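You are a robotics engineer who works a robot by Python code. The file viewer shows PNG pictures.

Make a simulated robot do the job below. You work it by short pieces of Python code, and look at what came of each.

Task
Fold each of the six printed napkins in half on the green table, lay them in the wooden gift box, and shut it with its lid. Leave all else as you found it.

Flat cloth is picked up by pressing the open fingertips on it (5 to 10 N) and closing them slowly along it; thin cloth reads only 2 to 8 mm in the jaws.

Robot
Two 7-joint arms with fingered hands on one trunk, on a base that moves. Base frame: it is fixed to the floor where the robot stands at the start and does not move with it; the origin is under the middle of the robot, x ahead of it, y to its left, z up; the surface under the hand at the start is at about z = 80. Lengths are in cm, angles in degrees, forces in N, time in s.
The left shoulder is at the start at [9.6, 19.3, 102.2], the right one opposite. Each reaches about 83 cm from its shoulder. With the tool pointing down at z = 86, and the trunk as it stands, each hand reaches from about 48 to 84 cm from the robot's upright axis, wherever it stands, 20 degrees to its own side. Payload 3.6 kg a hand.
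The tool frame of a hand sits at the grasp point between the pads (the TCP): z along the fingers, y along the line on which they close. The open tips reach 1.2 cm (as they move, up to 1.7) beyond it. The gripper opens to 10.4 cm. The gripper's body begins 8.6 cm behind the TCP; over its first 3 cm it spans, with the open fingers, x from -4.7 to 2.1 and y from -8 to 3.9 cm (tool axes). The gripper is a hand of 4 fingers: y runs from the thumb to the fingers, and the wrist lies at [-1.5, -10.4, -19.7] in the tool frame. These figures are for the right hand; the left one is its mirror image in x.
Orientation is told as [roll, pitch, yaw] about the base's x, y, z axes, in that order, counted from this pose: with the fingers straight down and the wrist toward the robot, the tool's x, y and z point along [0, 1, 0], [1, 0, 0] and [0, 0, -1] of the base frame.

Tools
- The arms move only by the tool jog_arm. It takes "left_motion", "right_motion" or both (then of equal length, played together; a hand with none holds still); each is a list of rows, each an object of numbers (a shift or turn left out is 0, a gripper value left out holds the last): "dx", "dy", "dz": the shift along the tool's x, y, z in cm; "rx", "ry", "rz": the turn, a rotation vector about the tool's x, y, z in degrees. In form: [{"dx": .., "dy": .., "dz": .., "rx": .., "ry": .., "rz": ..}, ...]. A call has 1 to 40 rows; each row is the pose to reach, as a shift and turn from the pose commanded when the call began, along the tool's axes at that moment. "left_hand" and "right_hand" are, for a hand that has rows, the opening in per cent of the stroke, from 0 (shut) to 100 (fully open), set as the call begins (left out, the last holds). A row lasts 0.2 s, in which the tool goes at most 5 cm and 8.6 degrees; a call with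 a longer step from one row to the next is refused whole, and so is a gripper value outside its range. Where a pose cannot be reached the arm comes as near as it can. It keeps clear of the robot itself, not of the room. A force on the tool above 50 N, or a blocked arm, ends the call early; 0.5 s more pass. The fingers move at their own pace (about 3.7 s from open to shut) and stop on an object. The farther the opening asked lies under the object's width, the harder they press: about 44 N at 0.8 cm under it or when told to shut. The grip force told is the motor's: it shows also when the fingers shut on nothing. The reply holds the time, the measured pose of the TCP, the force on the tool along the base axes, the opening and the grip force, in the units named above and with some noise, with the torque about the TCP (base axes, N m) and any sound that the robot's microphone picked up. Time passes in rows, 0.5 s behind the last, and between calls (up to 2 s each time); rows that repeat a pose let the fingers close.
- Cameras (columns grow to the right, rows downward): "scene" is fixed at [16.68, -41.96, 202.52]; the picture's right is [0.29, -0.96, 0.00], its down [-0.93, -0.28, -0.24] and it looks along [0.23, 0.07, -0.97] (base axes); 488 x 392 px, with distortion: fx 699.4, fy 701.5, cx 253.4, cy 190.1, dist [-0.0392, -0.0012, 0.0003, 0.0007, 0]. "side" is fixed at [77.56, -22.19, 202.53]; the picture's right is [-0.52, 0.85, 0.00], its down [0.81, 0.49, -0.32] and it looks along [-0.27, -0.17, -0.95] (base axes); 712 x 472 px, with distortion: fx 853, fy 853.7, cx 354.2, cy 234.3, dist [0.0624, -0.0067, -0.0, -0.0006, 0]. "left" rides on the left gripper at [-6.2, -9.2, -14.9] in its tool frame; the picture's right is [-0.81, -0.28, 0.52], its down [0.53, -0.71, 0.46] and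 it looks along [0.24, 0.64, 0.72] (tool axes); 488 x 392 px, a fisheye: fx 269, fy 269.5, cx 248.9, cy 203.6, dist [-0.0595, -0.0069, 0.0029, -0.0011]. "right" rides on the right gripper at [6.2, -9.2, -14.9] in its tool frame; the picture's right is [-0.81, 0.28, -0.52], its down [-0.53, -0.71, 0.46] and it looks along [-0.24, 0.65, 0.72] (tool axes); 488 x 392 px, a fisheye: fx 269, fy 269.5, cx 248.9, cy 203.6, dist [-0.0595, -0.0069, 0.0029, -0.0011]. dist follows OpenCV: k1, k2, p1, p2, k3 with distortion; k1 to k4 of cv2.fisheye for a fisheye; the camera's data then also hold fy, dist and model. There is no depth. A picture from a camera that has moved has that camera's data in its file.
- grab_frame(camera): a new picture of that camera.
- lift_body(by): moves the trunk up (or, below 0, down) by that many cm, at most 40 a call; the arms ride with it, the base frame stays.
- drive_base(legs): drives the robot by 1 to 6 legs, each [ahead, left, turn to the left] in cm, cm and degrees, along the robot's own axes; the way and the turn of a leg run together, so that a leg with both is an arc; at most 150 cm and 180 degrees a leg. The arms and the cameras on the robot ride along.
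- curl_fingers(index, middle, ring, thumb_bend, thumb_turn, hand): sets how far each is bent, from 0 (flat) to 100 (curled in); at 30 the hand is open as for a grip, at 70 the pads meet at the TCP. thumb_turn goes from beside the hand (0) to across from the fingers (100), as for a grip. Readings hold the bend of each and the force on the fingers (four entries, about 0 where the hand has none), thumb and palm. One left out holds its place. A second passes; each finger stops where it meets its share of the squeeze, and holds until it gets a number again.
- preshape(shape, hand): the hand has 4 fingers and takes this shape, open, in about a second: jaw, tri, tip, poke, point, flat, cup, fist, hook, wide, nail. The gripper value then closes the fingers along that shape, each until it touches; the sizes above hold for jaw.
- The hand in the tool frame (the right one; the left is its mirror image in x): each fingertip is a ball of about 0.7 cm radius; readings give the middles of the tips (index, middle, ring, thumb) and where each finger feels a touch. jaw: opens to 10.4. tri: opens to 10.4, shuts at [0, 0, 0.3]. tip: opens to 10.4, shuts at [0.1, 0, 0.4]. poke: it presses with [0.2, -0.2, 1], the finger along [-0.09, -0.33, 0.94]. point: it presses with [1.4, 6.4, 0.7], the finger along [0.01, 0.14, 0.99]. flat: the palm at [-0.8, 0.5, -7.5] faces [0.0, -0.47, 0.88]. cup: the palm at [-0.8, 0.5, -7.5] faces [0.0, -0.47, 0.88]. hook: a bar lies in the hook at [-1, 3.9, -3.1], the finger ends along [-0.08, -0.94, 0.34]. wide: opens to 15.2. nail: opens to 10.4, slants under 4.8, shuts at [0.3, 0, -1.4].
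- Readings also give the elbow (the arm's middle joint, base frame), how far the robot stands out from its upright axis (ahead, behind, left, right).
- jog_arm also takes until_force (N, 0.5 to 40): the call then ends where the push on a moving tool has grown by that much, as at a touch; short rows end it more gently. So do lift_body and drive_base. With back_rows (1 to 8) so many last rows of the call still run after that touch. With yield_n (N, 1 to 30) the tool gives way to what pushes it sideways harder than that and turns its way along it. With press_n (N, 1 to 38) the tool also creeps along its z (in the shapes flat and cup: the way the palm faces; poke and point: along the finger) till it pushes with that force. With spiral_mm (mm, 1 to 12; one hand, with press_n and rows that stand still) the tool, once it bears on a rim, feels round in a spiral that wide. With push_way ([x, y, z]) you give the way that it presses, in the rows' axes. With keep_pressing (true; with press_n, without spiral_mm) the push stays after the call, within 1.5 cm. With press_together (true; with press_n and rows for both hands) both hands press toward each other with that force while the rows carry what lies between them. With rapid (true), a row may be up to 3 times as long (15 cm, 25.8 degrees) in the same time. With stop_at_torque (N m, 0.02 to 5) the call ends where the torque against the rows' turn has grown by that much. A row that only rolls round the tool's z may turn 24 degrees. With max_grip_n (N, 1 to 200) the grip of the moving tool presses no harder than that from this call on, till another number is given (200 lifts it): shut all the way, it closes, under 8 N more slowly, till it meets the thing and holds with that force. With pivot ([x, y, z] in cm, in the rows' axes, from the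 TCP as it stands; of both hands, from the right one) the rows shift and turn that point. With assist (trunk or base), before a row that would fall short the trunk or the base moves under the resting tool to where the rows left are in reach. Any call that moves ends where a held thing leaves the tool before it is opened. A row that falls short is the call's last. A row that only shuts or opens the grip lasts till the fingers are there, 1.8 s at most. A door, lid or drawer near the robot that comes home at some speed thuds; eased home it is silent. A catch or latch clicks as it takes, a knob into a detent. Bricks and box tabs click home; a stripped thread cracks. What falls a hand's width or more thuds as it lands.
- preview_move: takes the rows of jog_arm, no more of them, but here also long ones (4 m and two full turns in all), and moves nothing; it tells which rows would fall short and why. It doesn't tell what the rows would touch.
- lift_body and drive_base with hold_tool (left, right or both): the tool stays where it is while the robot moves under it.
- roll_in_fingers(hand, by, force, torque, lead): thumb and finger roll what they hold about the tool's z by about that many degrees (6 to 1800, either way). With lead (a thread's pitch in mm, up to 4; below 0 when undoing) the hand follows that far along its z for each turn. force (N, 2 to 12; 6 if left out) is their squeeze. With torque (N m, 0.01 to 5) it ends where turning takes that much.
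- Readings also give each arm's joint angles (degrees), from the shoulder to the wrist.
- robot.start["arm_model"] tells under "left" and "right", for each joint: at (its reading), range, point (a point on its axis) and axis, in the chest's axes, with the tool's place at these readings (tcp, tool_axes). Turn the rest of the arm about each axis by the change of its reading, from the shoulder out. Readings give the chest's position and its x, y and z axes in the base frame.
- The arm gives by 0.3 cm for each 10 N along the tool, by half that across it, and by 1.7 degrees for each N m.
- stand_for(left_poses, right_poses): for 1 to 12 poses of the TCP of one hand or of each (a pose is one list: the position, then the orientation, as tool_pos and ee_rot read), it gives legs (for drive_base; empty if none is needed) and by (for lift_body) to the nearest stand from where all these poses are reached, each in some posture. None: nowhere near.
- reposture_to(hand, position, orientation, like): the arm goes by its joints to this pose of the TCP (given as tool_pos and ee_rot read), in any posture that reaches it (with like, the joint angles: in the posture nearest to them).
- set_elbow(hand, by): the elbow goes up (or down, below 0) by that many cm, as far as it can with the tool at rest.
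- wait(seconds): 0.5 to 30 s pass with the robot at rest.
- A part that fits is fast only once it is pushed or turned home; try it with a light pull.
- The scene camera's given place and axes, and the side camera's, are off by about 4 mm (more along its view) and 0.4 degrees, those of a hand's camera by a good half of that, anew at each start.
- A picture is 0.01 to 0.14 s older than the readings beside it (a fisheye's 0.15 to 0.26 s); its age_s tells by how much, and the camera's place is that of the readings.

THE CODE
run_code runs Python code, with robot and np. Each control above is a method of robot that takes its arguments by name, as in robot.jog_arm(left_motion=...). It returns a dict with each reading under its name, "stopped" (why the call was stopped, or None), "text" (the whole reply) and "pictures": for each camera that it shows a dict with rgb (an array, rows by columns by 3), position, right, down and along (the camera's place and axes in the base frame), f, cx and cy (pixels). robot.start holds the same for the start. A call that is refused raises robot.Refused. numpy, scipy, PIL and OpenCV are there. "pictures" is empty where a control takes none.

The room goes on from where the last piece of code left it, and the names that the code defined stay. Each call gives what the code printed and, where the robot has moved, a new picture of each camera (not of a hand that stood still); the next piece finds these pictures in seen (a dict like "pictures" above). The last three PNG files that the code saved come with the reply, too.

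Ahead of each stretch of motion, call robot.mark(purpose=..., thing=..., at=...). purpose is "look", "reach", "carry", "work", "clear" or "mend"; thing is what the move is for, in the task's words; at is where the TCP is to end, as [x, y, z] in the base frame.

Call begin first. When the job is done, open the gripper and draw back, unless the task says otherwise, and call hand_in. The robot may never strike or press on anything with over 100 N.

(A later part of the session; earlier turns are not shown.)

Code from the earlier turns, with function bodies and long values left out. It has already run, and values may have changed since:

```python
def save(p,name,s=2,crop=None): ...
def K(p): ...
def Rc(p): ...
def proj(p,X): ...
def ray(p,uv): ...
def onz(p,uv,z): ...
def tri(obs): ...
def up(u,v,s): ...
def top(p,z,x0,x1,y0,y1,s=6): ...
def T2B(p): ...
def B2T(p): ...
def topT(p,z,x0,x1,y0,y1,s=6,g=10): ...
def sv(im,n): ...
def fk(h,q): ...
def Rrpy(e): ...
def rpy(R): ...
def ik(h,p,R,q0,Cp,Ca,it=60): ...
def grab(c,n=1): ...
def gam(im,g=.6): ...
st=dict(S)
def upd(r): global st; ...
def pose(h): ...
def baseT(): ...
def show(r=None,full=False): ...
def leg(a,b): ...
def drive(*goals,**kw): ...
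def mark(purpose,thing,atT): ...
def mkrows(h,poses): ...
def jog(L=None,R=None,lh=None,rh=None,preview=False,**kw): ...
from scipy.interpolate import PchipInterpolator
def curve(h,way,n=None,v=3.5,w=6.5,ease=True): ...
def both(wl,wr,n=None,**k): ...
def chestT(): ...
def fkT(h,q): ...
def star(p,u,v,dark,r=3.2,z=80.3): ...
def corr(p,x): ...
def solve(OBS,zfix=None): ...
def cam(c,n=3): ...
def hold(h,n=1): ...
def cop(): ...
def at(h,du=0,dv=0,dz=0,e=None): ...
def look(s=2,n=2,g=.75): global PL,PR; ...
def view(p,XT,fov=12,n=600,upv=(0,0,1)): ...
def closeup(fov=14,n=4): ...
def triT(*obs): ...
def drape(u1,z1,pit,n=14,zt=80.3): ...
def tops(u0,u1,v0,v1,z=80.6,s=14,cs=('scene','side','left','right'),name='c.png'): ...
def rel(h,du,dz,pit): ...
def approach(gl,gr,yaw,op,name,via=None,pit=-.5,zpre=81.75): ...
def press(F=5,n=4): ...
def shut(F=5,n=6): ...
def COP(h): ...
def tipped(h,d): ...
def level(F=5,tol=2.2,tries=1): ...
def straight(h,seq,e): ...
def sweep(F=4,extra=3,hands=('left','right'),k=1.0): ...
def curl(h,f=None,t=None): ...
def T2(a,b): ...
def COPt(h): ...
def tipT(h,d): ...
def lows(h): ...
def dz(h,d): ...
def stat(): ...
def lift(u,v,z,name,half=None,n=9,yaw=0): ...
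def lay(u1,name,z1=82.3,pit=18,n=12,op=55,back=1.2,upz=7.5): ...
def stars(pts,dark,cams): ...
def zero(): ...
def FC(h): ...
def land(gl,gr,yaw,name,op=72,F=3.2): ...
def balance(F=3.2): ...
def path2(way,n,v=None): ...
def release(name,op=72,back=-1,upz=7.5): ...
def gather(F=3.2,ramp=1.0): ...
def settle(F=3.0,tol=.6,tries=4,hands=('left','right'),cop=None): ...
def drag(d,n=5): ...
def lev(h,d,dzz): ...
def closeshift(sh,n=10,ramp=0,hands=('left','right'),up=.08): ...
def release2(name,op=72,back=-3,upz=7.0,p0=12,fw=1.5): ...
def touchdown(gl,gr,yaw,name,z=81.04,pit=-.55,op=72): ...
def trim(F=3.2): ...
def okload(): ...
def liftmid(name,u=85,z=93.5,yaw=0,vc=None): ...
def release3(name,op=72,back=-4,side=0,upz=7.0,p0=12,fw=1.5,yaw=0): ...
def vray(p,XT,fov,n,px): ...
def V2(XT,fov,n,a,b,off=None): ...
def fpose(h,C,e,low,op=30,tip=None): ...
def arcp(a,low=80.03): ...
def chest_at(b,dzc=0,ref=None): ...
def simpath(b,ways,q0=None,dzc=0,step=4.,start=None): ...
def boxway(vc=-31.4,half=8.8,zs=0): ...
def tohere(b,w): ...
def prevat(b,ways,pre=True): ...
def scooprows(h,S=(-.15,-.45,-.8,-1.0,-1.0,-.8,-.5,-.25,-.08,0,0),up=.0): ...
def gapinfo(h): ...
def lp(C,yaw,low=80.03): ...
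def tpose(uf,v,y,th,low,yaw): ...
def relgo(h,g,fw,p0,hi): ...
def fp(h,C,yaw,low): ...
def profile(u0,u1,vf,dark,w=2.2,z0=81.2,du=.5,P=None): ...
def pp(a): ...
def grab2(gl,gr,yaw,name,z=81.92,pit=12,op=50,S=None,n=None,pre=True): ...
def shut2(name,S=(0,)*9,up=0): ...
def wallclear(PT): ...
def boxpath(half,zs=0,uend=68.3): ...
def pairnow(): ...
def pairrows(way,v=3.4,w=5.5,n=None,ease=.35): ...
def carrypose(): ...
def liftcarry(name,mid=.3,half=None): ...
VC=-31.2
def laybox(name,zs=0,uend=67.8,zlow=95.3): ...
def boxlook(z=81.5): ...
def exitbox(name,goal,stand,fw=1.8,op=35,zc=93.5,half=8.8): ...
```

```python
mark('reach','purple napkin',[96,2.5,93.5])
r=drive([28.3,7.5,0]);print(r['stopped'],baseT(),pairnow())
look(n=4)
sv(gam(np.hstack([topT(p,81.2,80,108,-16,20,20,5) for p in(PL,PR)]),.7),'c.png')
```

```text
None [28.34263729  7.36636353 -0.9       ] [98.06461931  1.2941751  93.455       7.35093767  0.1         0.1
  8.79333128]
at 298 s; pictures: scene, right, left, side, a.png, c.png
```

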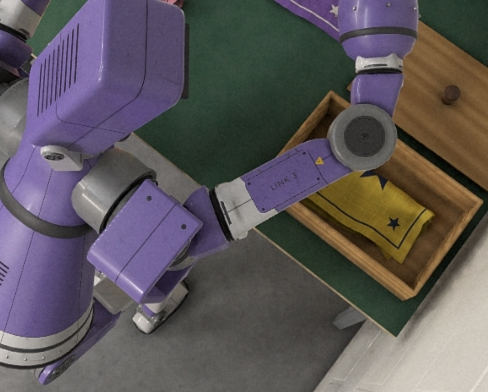

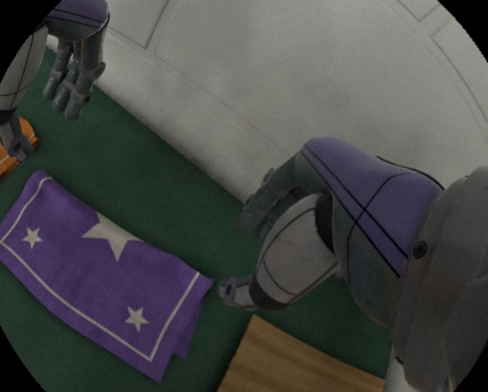

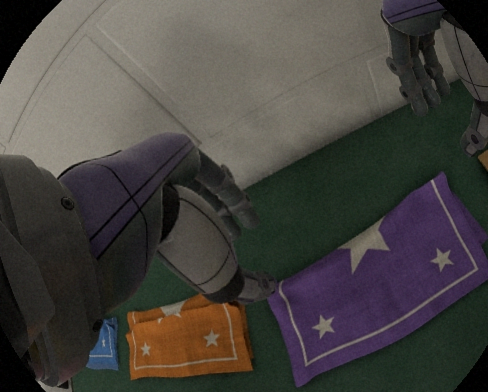

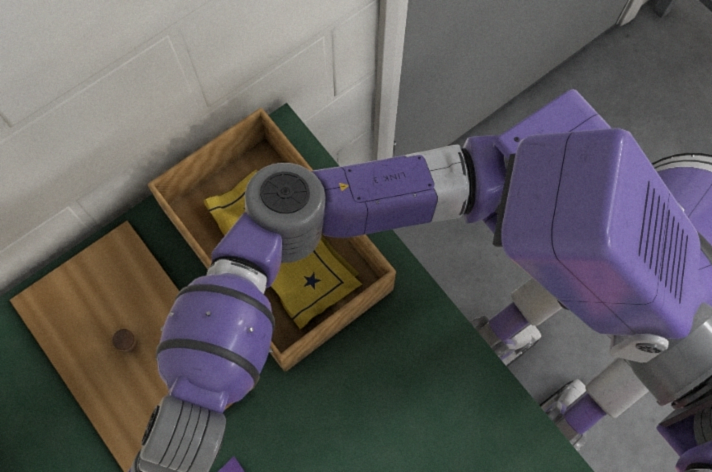

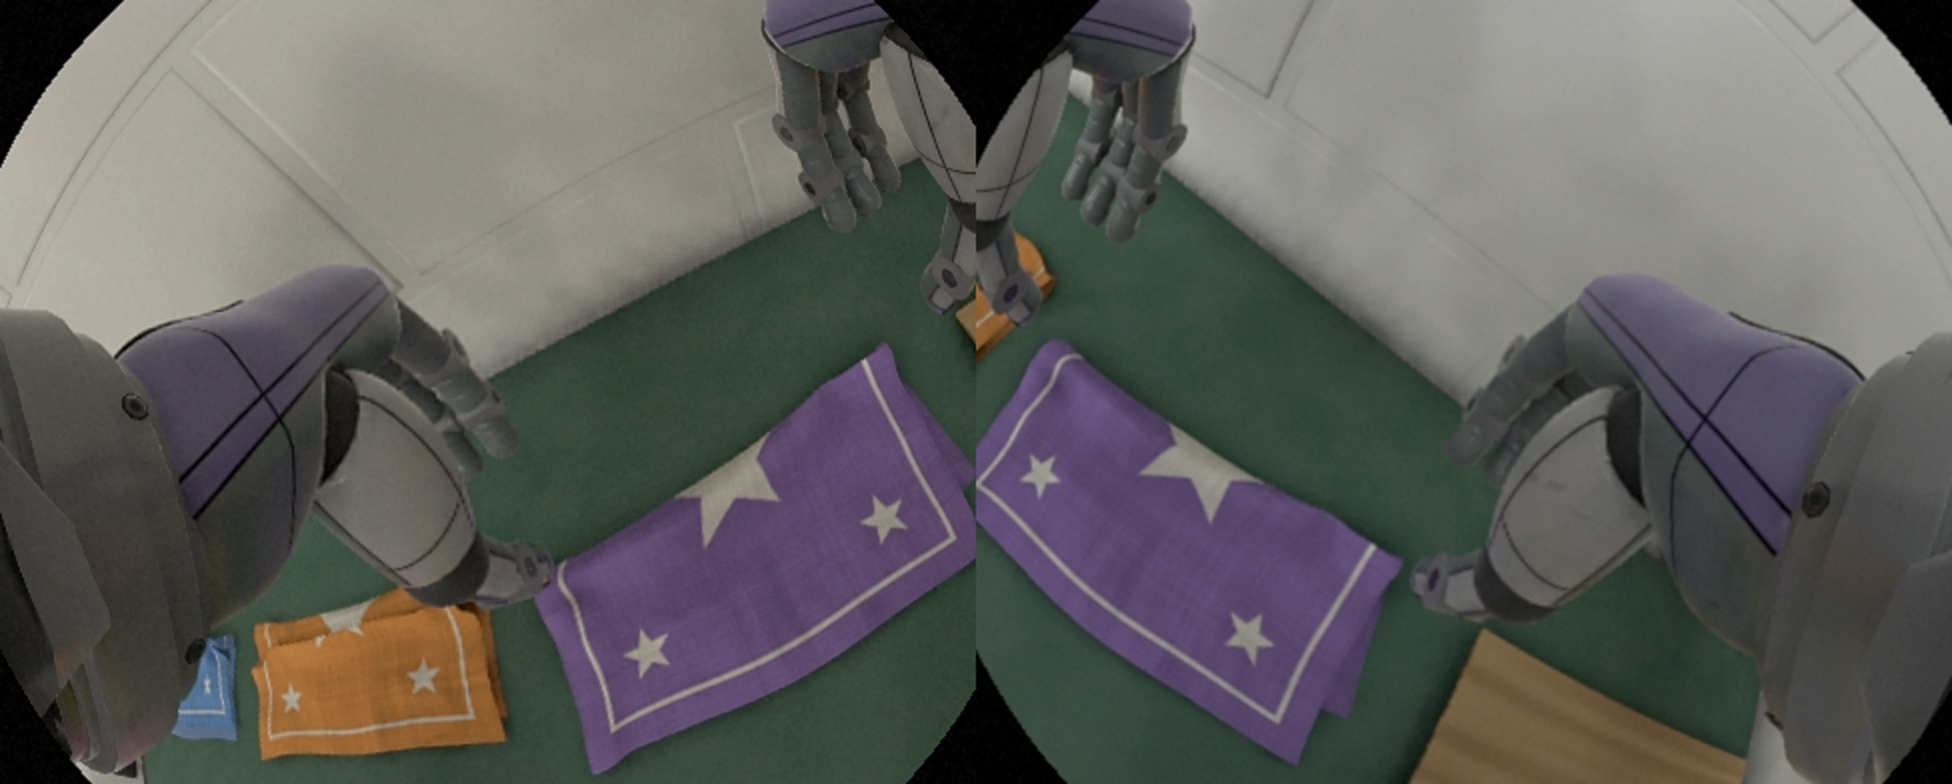

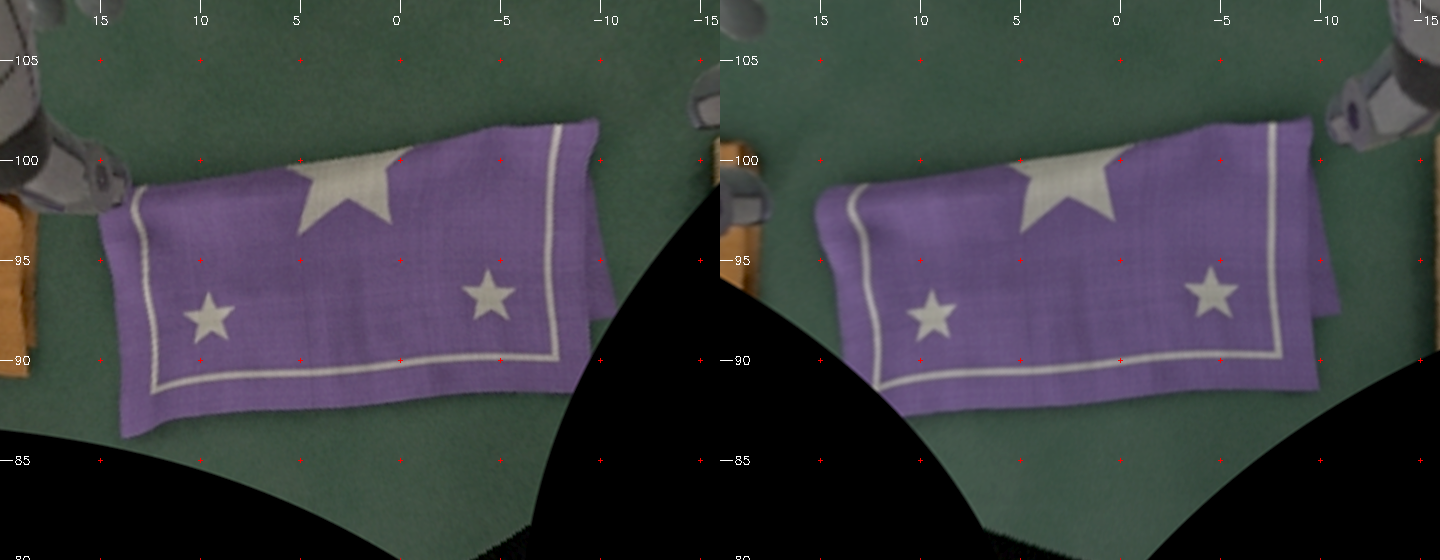

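```python
look(n=8)
a=profile(89.5,99.5,lambda u:12.4+max(0,u-94)*.15,False,w=1.8);pp(a);print()
b=profile(91,102.5,lambda u:-7.7,False,w=1.8);pp(b)
sv(gam(np.vstack([np.hstack([view(PL,[97,13,81.3],10,480),view(PR,[97,13,81.3],10,480)]),np.hstack([view(PL,[100,-8,81.3],10,480),view(PR,[100,-8,81.3],10,480)])]),.65),'b.png')
print(np.array(st['left_fingertips']).round(2),st['left_opening'])
```

```text
(89.6 12.5 80.6) (90.1 12.6 80.4) (90.6 12.6 80.4) (91.1 12.5 80.6) (91.6 12.5 80.6) (92.1 12.6 80.6) (92.6 12.7 80.6) (93.0 12.7 80.8) (93.5 12.7 81.0) (94.0 12.8 81.0) (94.5 12.8 81.0) (95.0 12.7 81.2) (95.5 12.8 81.2) (96.0 12.8 81.2) (96.4 12.9 81.4) (96.9 13.1 81.4) (97.2 13.1 81.8) (97.7 13.0 82.0) (98.3 12.7 81.8)

(91.1 -8.0 80.4) (91.6 -8.0 80.4) (92.1 -7.9 80.6) (92.6 -7.9 80.4) (93.1 -7.7 80.6) (93.6 -7.7 80.4) (94.1 -7.7 80.4) (94.6 -7.7 80.4) (95.1 -7.6 80.6) (95.6 -7.7 80.4) (96.2 -7.7 80.4) (96.6 -7.7 80.6) (97.1 -7.7 80.6) (97.6 -7.7 80.6) (98.1 -7.6 80.8) (98.5 -7.6 81.0) (99.1 -7.7 80.8) (99.5 -7.6 81.0) (99.9 -7.5 81.4) (100.2 -7.4 81.8) (100.6 -7.4 82.1) (100.8 -7.3 82.7)
[[-0.56  2.51  0.41]
 [ 1.04  2.46  0.4 ]
 [ 2.81  2.63 -0.06]
 [-0.04 -2.78  0.28]] 3.65
at 298 s; pictures: a.png, b.png
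```

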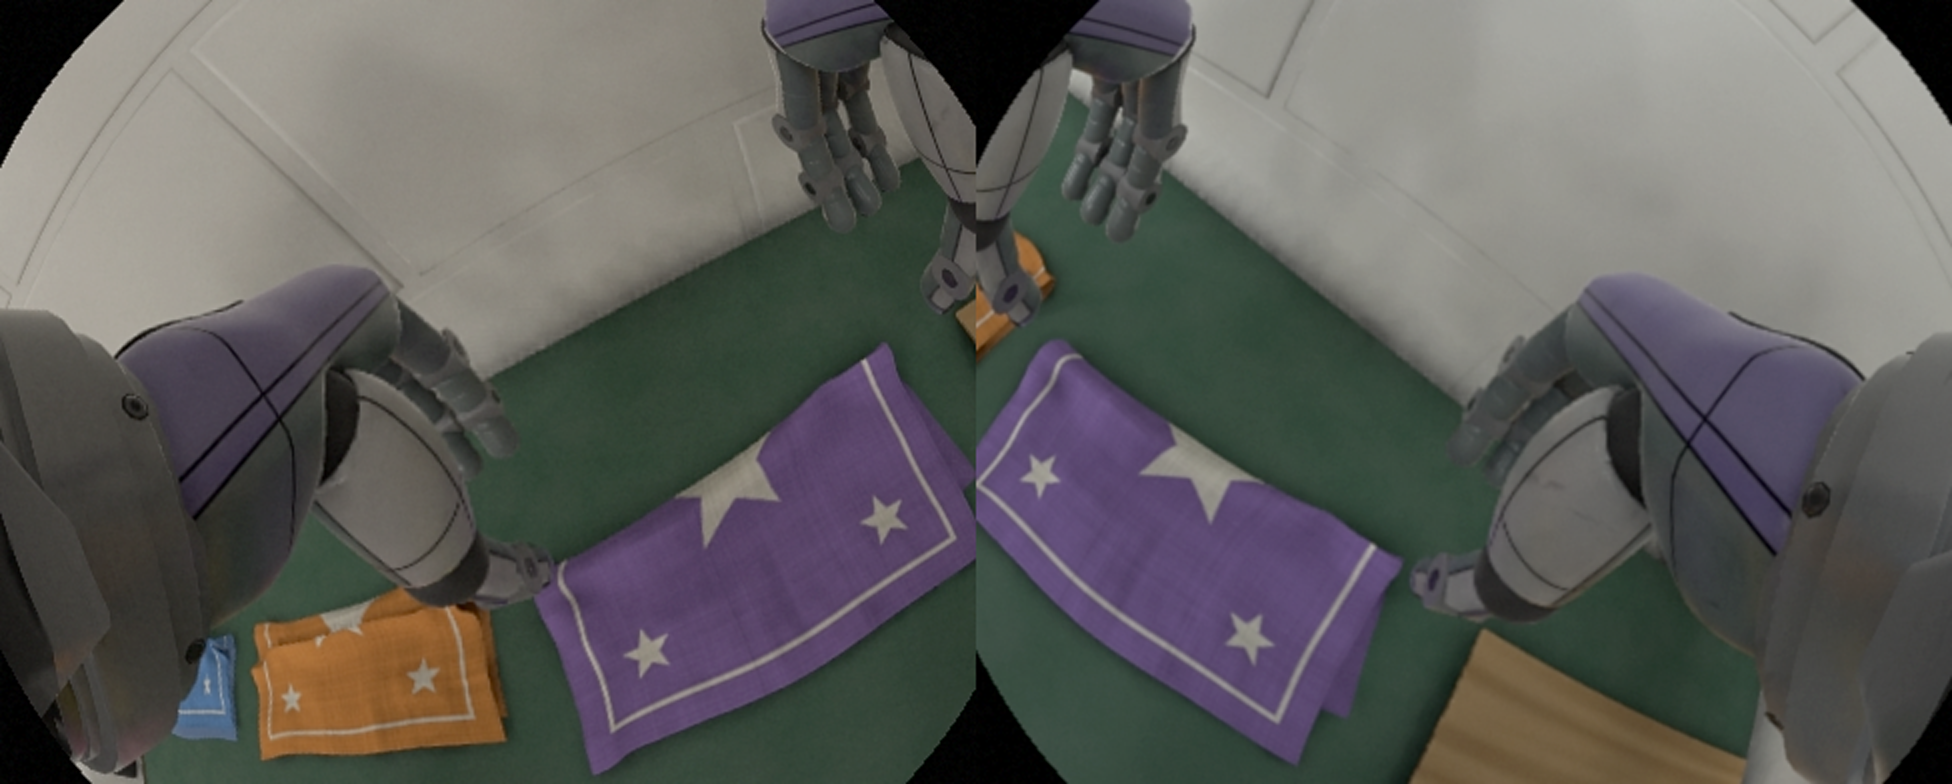

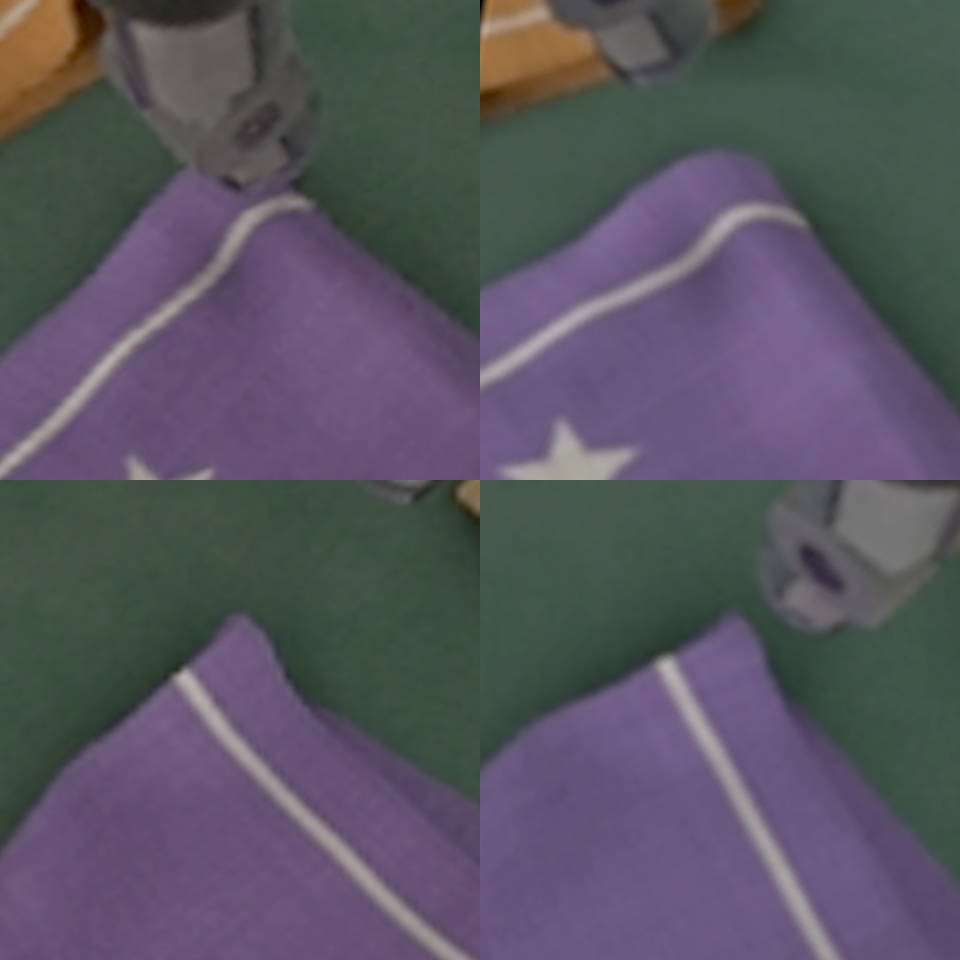

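```python
def grab3(gl,gr,yaw,name,pits=(12,12),op=50,low=80.15,n=None,go=True):
    zero();c=(np.array(gl)+gr)/2
    yf=.7+op/100*5.2
    W=[];Z=[]
    for h,g,pit in(('left',gl,pits[0]),('right',gr,pits[1])):
        z=low+.7+.4*np.cos(np.radians(pit))+yf*np.sin(np.radians(pit));Z.append(z)
        p=pose(h)[0];d=np.array(g)-p[:2];D=np.linalg.norm(d);w=[]
        if D>2.5 and p[2]>87.5: w.append([*(np.array(g)-d/D*min(.7,D/4)),85.8,0,pit*.85,yaw])
        W.append(w+[[*g,z,0,pit,yaw]])
    L,R=both(*W,n=n)
    t=jog(L,R,preview=True)['text']
    if not t.startswith('every'): print(t[:500]);return None
    if not go: print('ok',Z,len(L));return
    mark('reach',name,[c[0],c[1],np.mean(Z)])
    r=jog(L,R,lh=op,rh=op,max_grip_n=10)
    print(r['stopped'],[(pose(h)[0].round(2),FC(h),lows(h)) for h in('left','right')]);return r
r=grab3([96.9,11.4],[99.6,-6.1],8.7,'purple napkin',pits=(8,2.5),op=55)
closeup(16)
```

```text
None [(array([96.89, 11.41, 81.76]), (0.4, 1.4), array([80.2 , 80.15, 80.55, 81.19])), (array([99.55, -6.08, 81.44]), (0.2, -0.2), array([80.22, 80.24, 80.6 , 80.6 ]))]
at 299 s; pictures: scene, right, left, side, a.png, b.png
```

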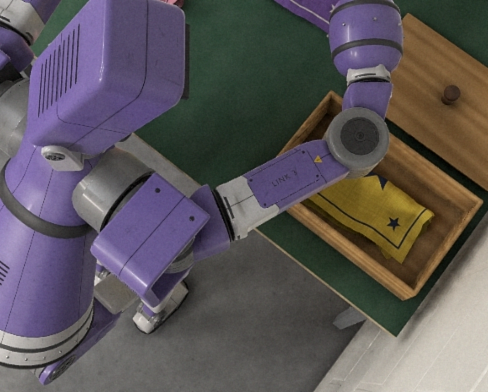

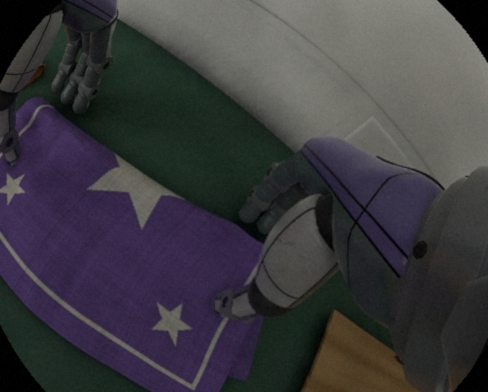

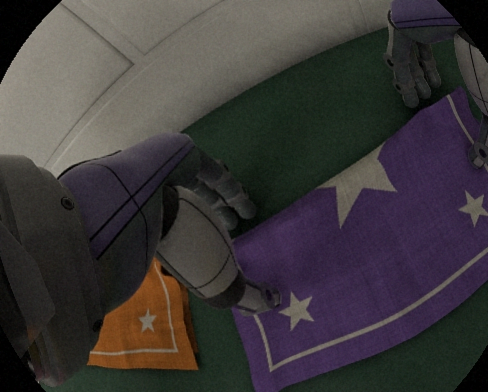

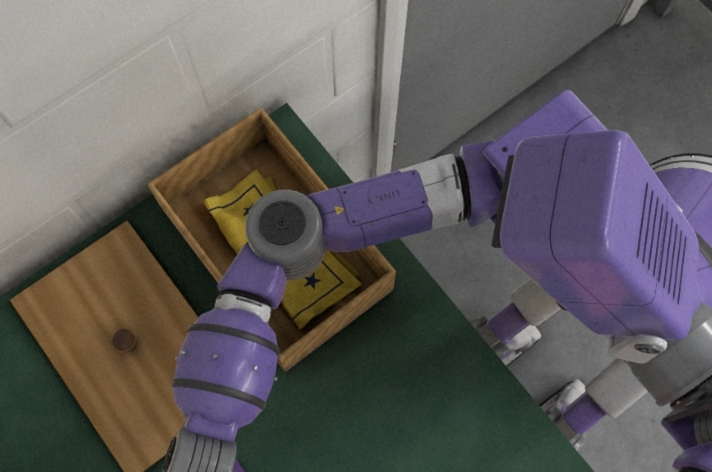

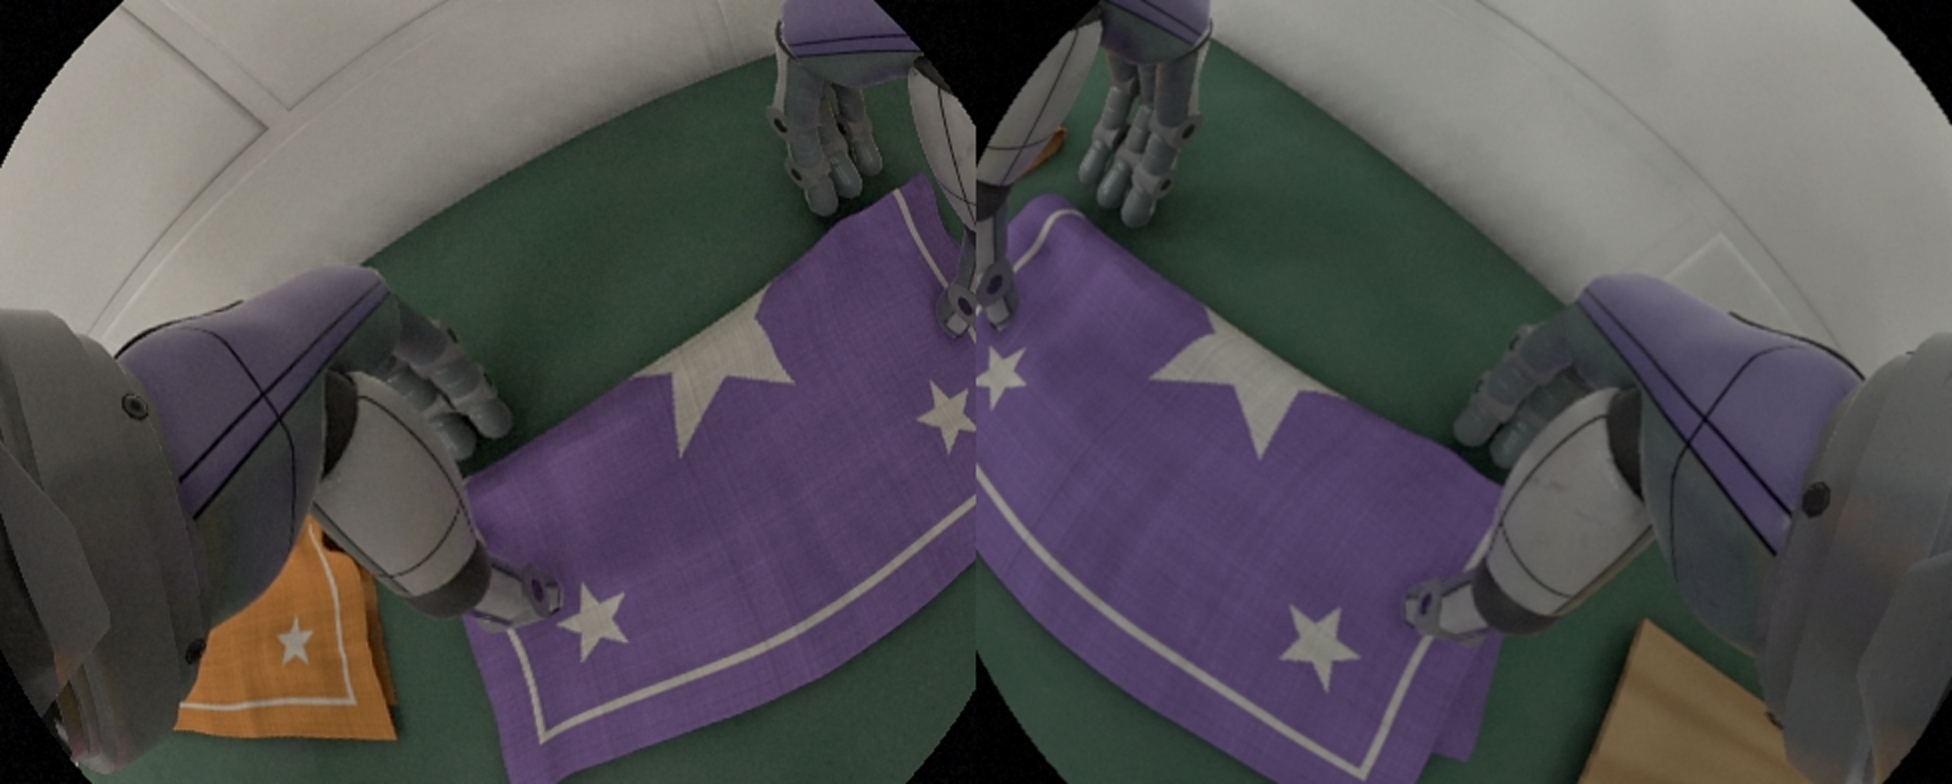

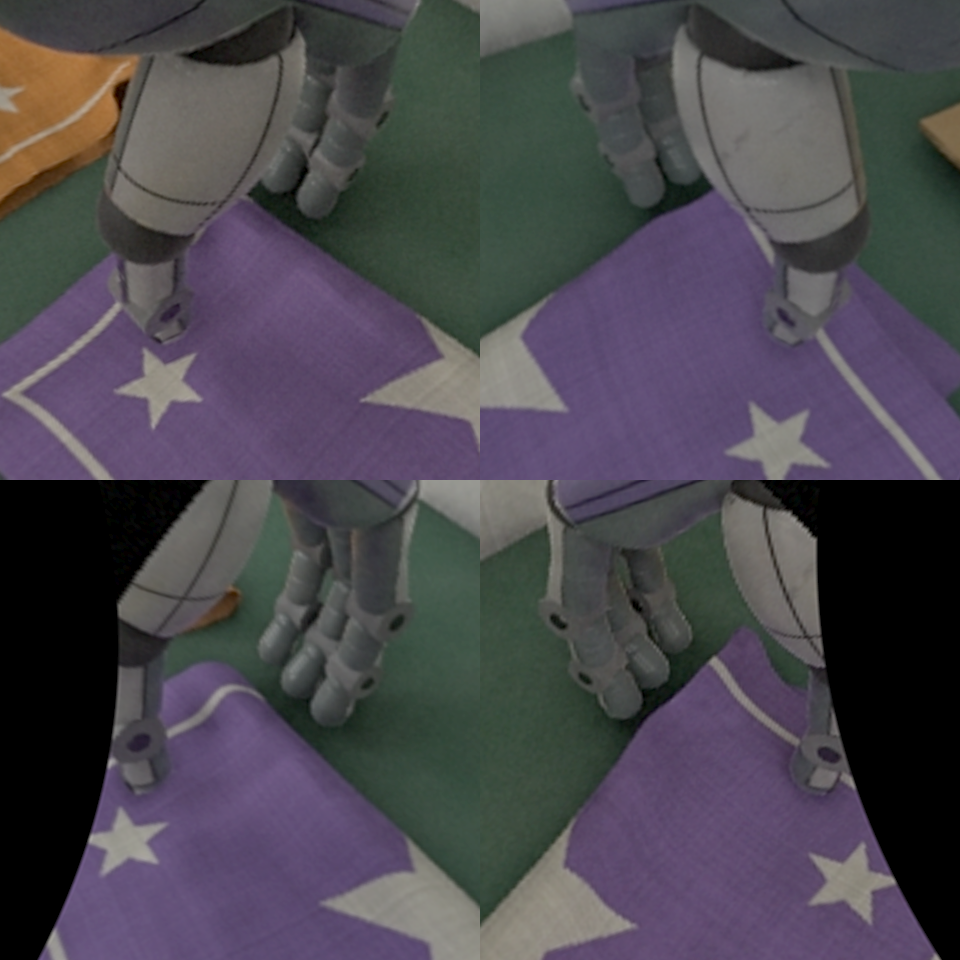

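```python
PL0,PR0=PL,PR
mark('reach','purple napkin',(pose('left')[0]+pose('right')[0])/2)
r=jog(scooprows('left',(0,)*9,-.3),scooprows('right',(0,)*9,-.1),lh=0,rh=0,max_grip_n=10)
print(r['stopped'],[(FC(h),gapinfo(h),lows(h)) for h in('left','right')])
closeup(16)
sv(gam(np.vstack([np.hstack([topT(p,80.5,83,105,-16,20,20,5) for p in q]) for q in((PL0,PR0),(PL,PR))]),.7),'c.png')
```

```text
None [((3.7, 0.2), ([1.1, 1.33], -0.67, 0.0, 9.9), array([80.57, 80.34, 80.94, 80.71])), ((1.7, -0.2), ([1.4, 1.5], -0.95, 0.0, 10.1), array([80.25, 80.25, 80.64, 80.25]))]
at 304 s; pictures: scene, right, left, side, a.png, b.png, c.png
```

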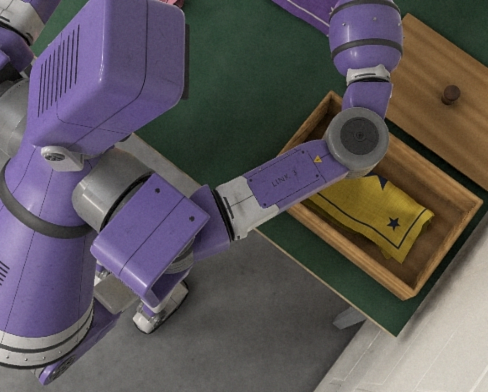

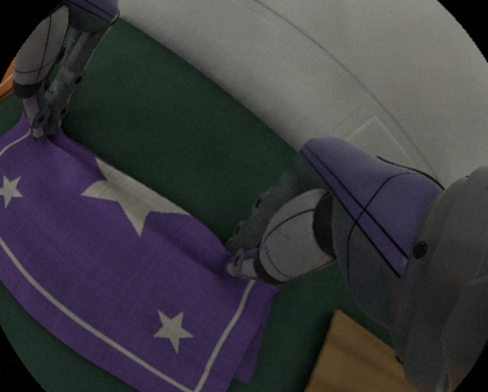

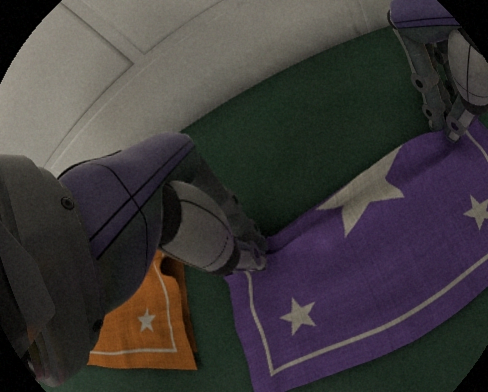

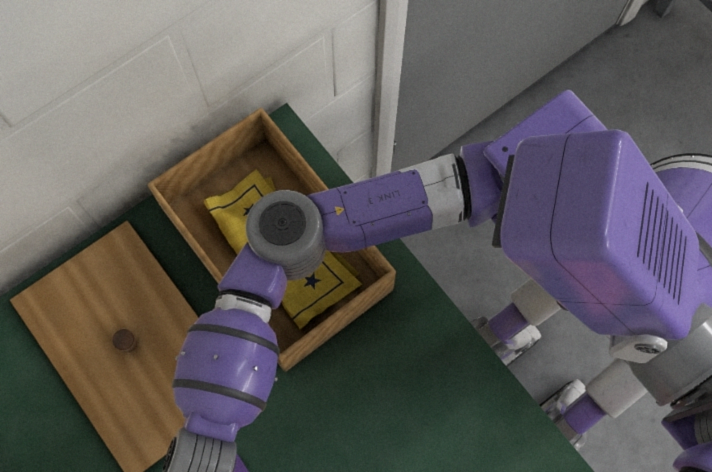

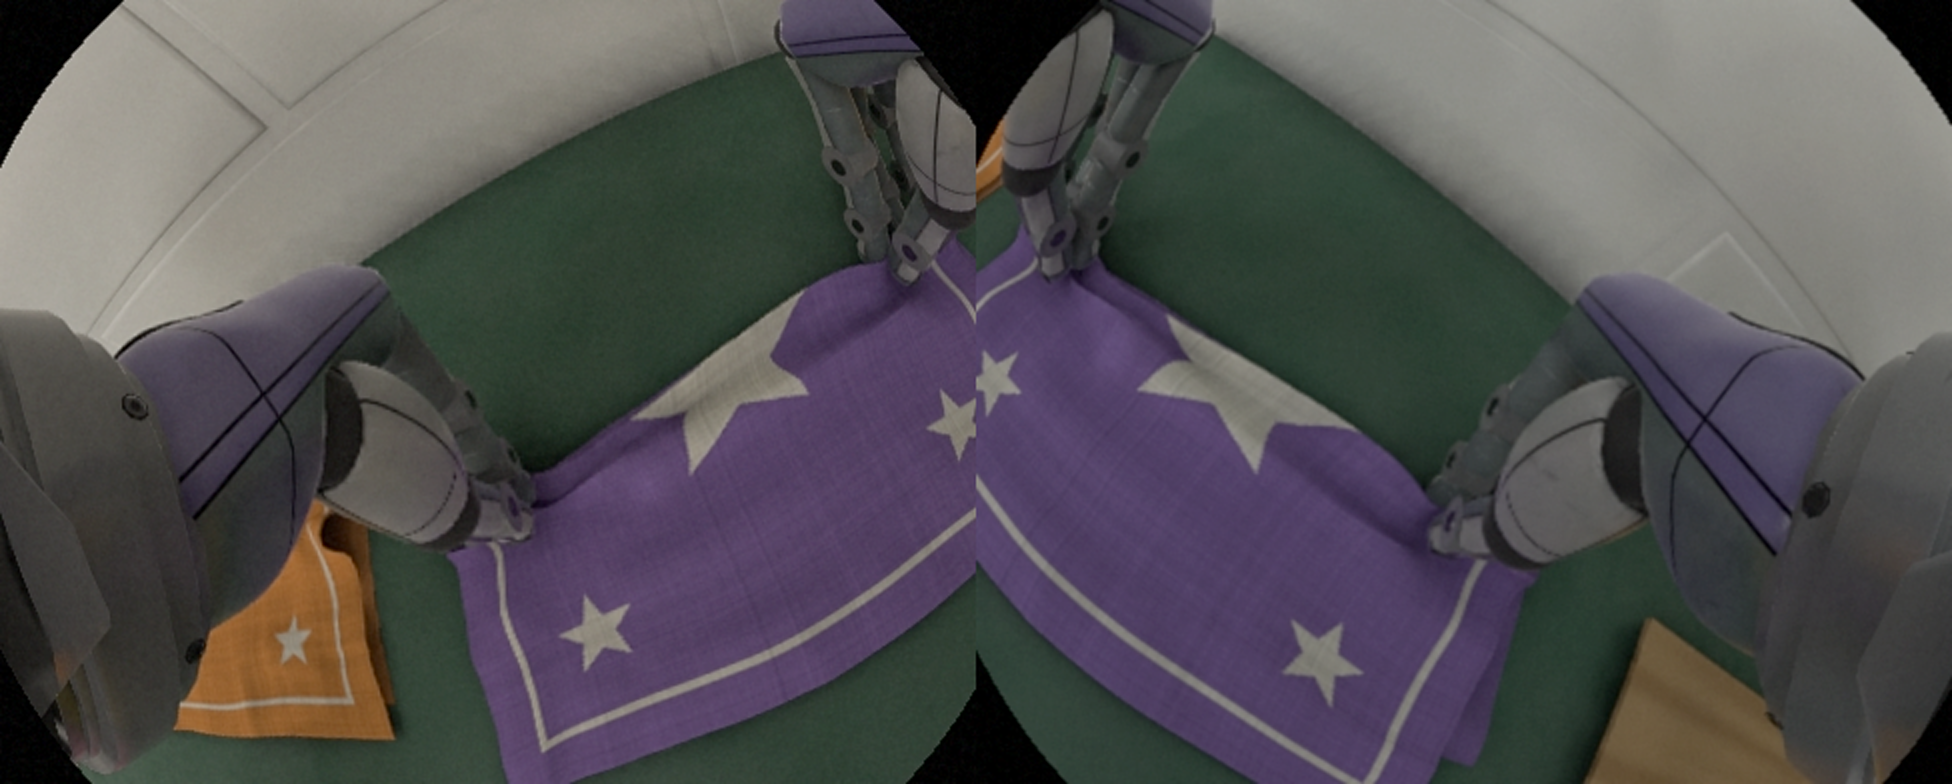

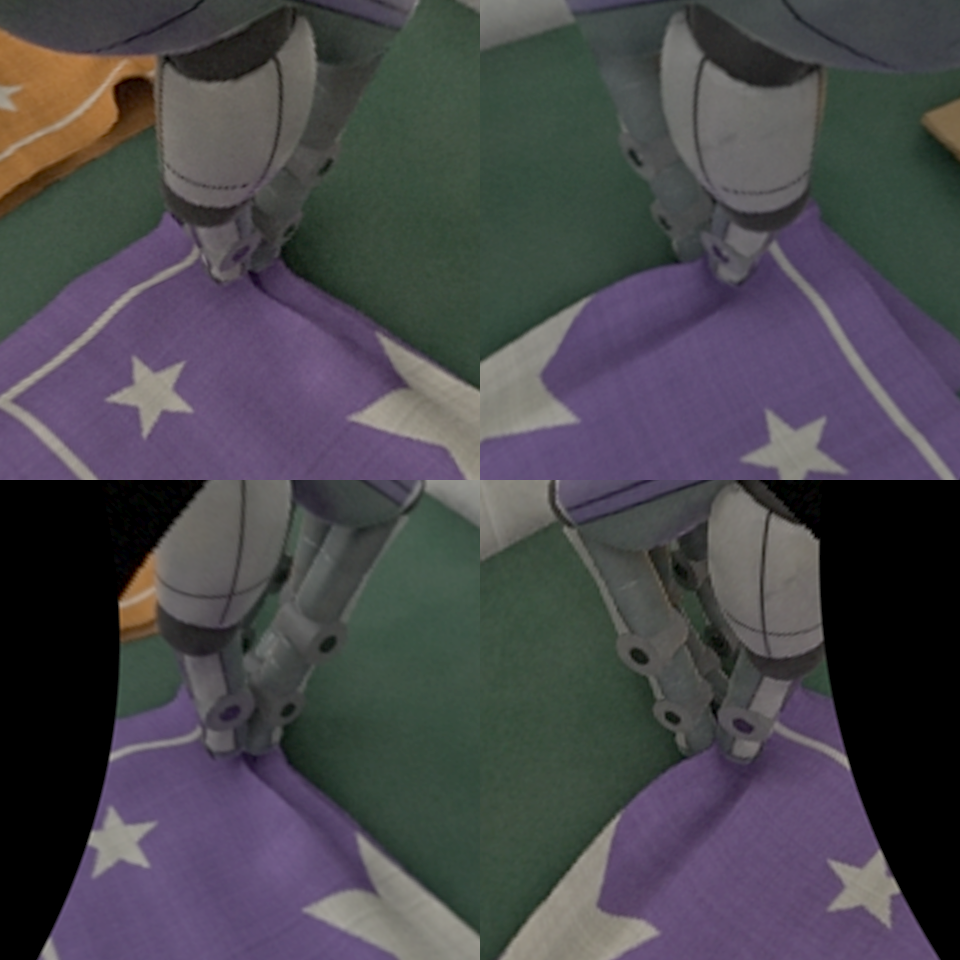

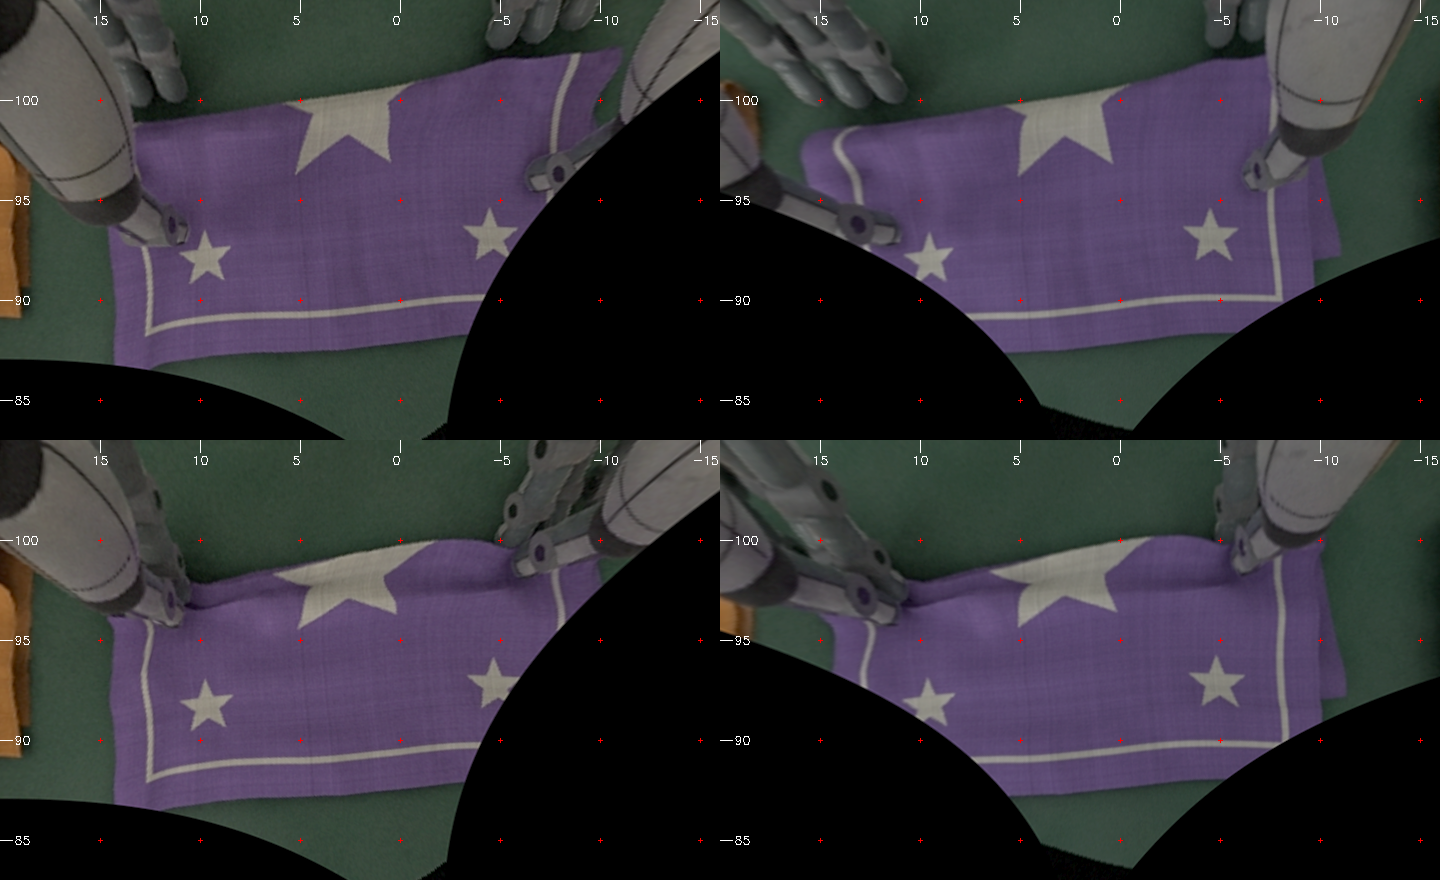

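```python
sv(gam(np.hstack([topT(p,80.3,83,103,-16,20,22,5) for p in(PL,PR)]),.6),'c.png')
S_=cam('scene',6);sv(gam(topT(S_,80.3,80,100,-16,20,22,5),.6),'b.png')
```

```text
at 304 s; pictures: c.png, b.png
```

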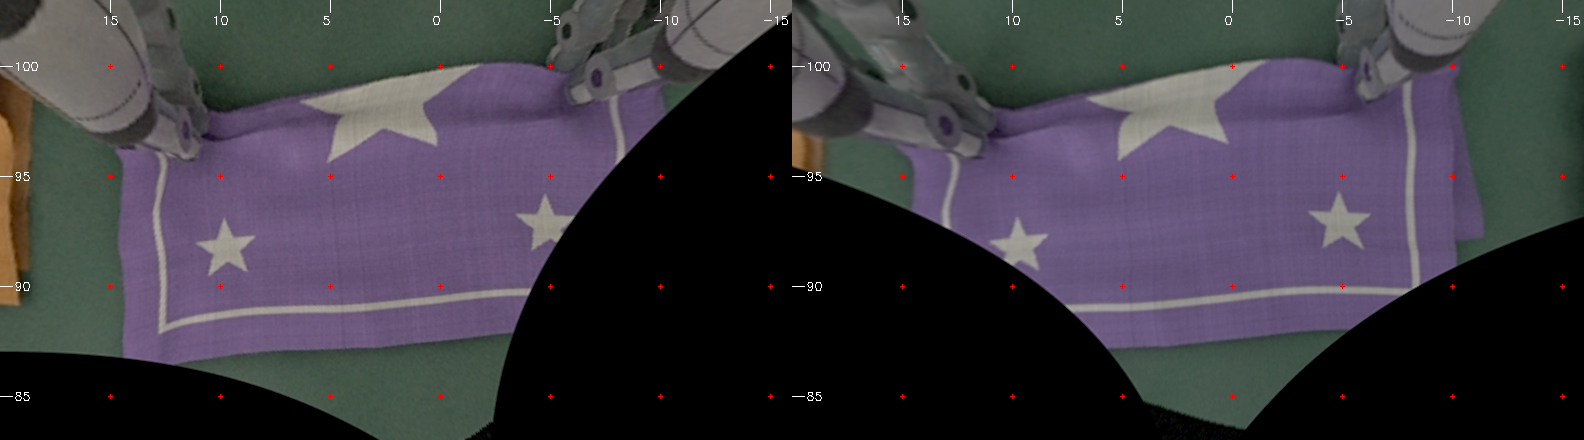

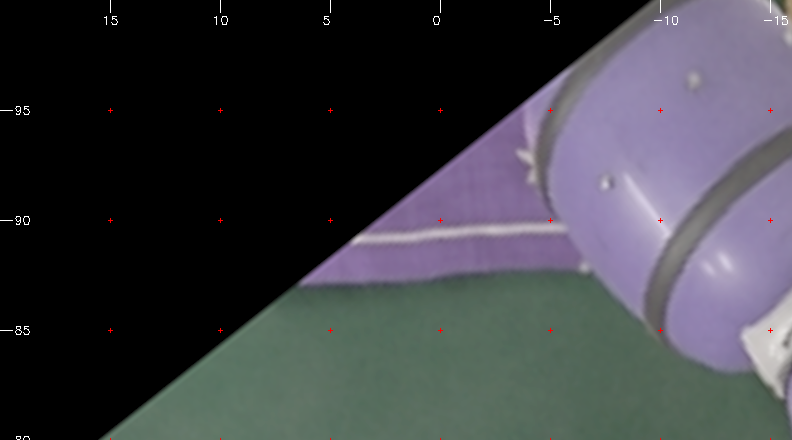

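```python
eL=[0,13,6];eR=[0,13,3]
gL=fpose('left',[87.45,10.3],eL,80.06);gR=fpose('right',[88.9,-6.0],eR,80.06)
print(gL,gR)
M=[]
for h,g in(('left',gL),('right',gR)):
    p,R=pose(h);e=rpy(R)
    pre=[(p+[0,0,d],Rrpy(e+[0,a,0])) for d,a in((.1,.5),(.35,1.5),(.9,3))]
    W=np.array([np.r_[pre[-1][0],rpy(pre[-1][1])],np.r_[p+[-1.2,0,2.9],0,e[1]+5,e[2]],np.r_[g[:3]+[2.5,0,2.3],g[3:]],np.r_[g[:3]+[0,0,.5],g[3:]]])
    s=np.r_[0,2,5,7.];f=PchipInterpolator(s,W)
    M.append(pre+[(x[:3],Rrpy(x[3:])) for x in f(np.arange(1,8))]+[(g[:3]+[0,0,.15],Rrpy(g[3:])),(g[:3],Rrpy(g[3:]))])
print(jog(*M,preview=True)['text'][:200])
mark('mend','purple napkin',(gL[:3]+gR[:3])/2)
r=jog(*M,lh=30,rh=30,max_grip_n=10);print(r['stopped'],[(FC(h),lows(h)) for h in('left','right')])
look(n=4)
sv(gam(np.hstack([topT(p,80.3,83,105,-16,20,22,5) for p in(PL,PR)]),.6),'c.png')
```

```text
[85.29794322 10.67711469 81.70685591  0.         13.          6.        ] [86.83343234 -6.70912763 81.70685591  0.         13.          3.        ]
every row is in reach
left fingertips at the last pose, as now bent (base frame): [[83.4, -21.1, 81.1], [83.7, -19.7, 81.0], [84.1, -17.9, 81.6], [82.7, -20.3, 81.3]]
right fingertips at the last pose
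None [((3.6, 0.4), array([80.12, 80.17, 80.53, 81.29])), ((2.1, 4.2), array([80.12, 79.98, 80.5 , 81.3 ]))]
at 308 s; pictures: scene, right, left, side, a.png, c.png
```

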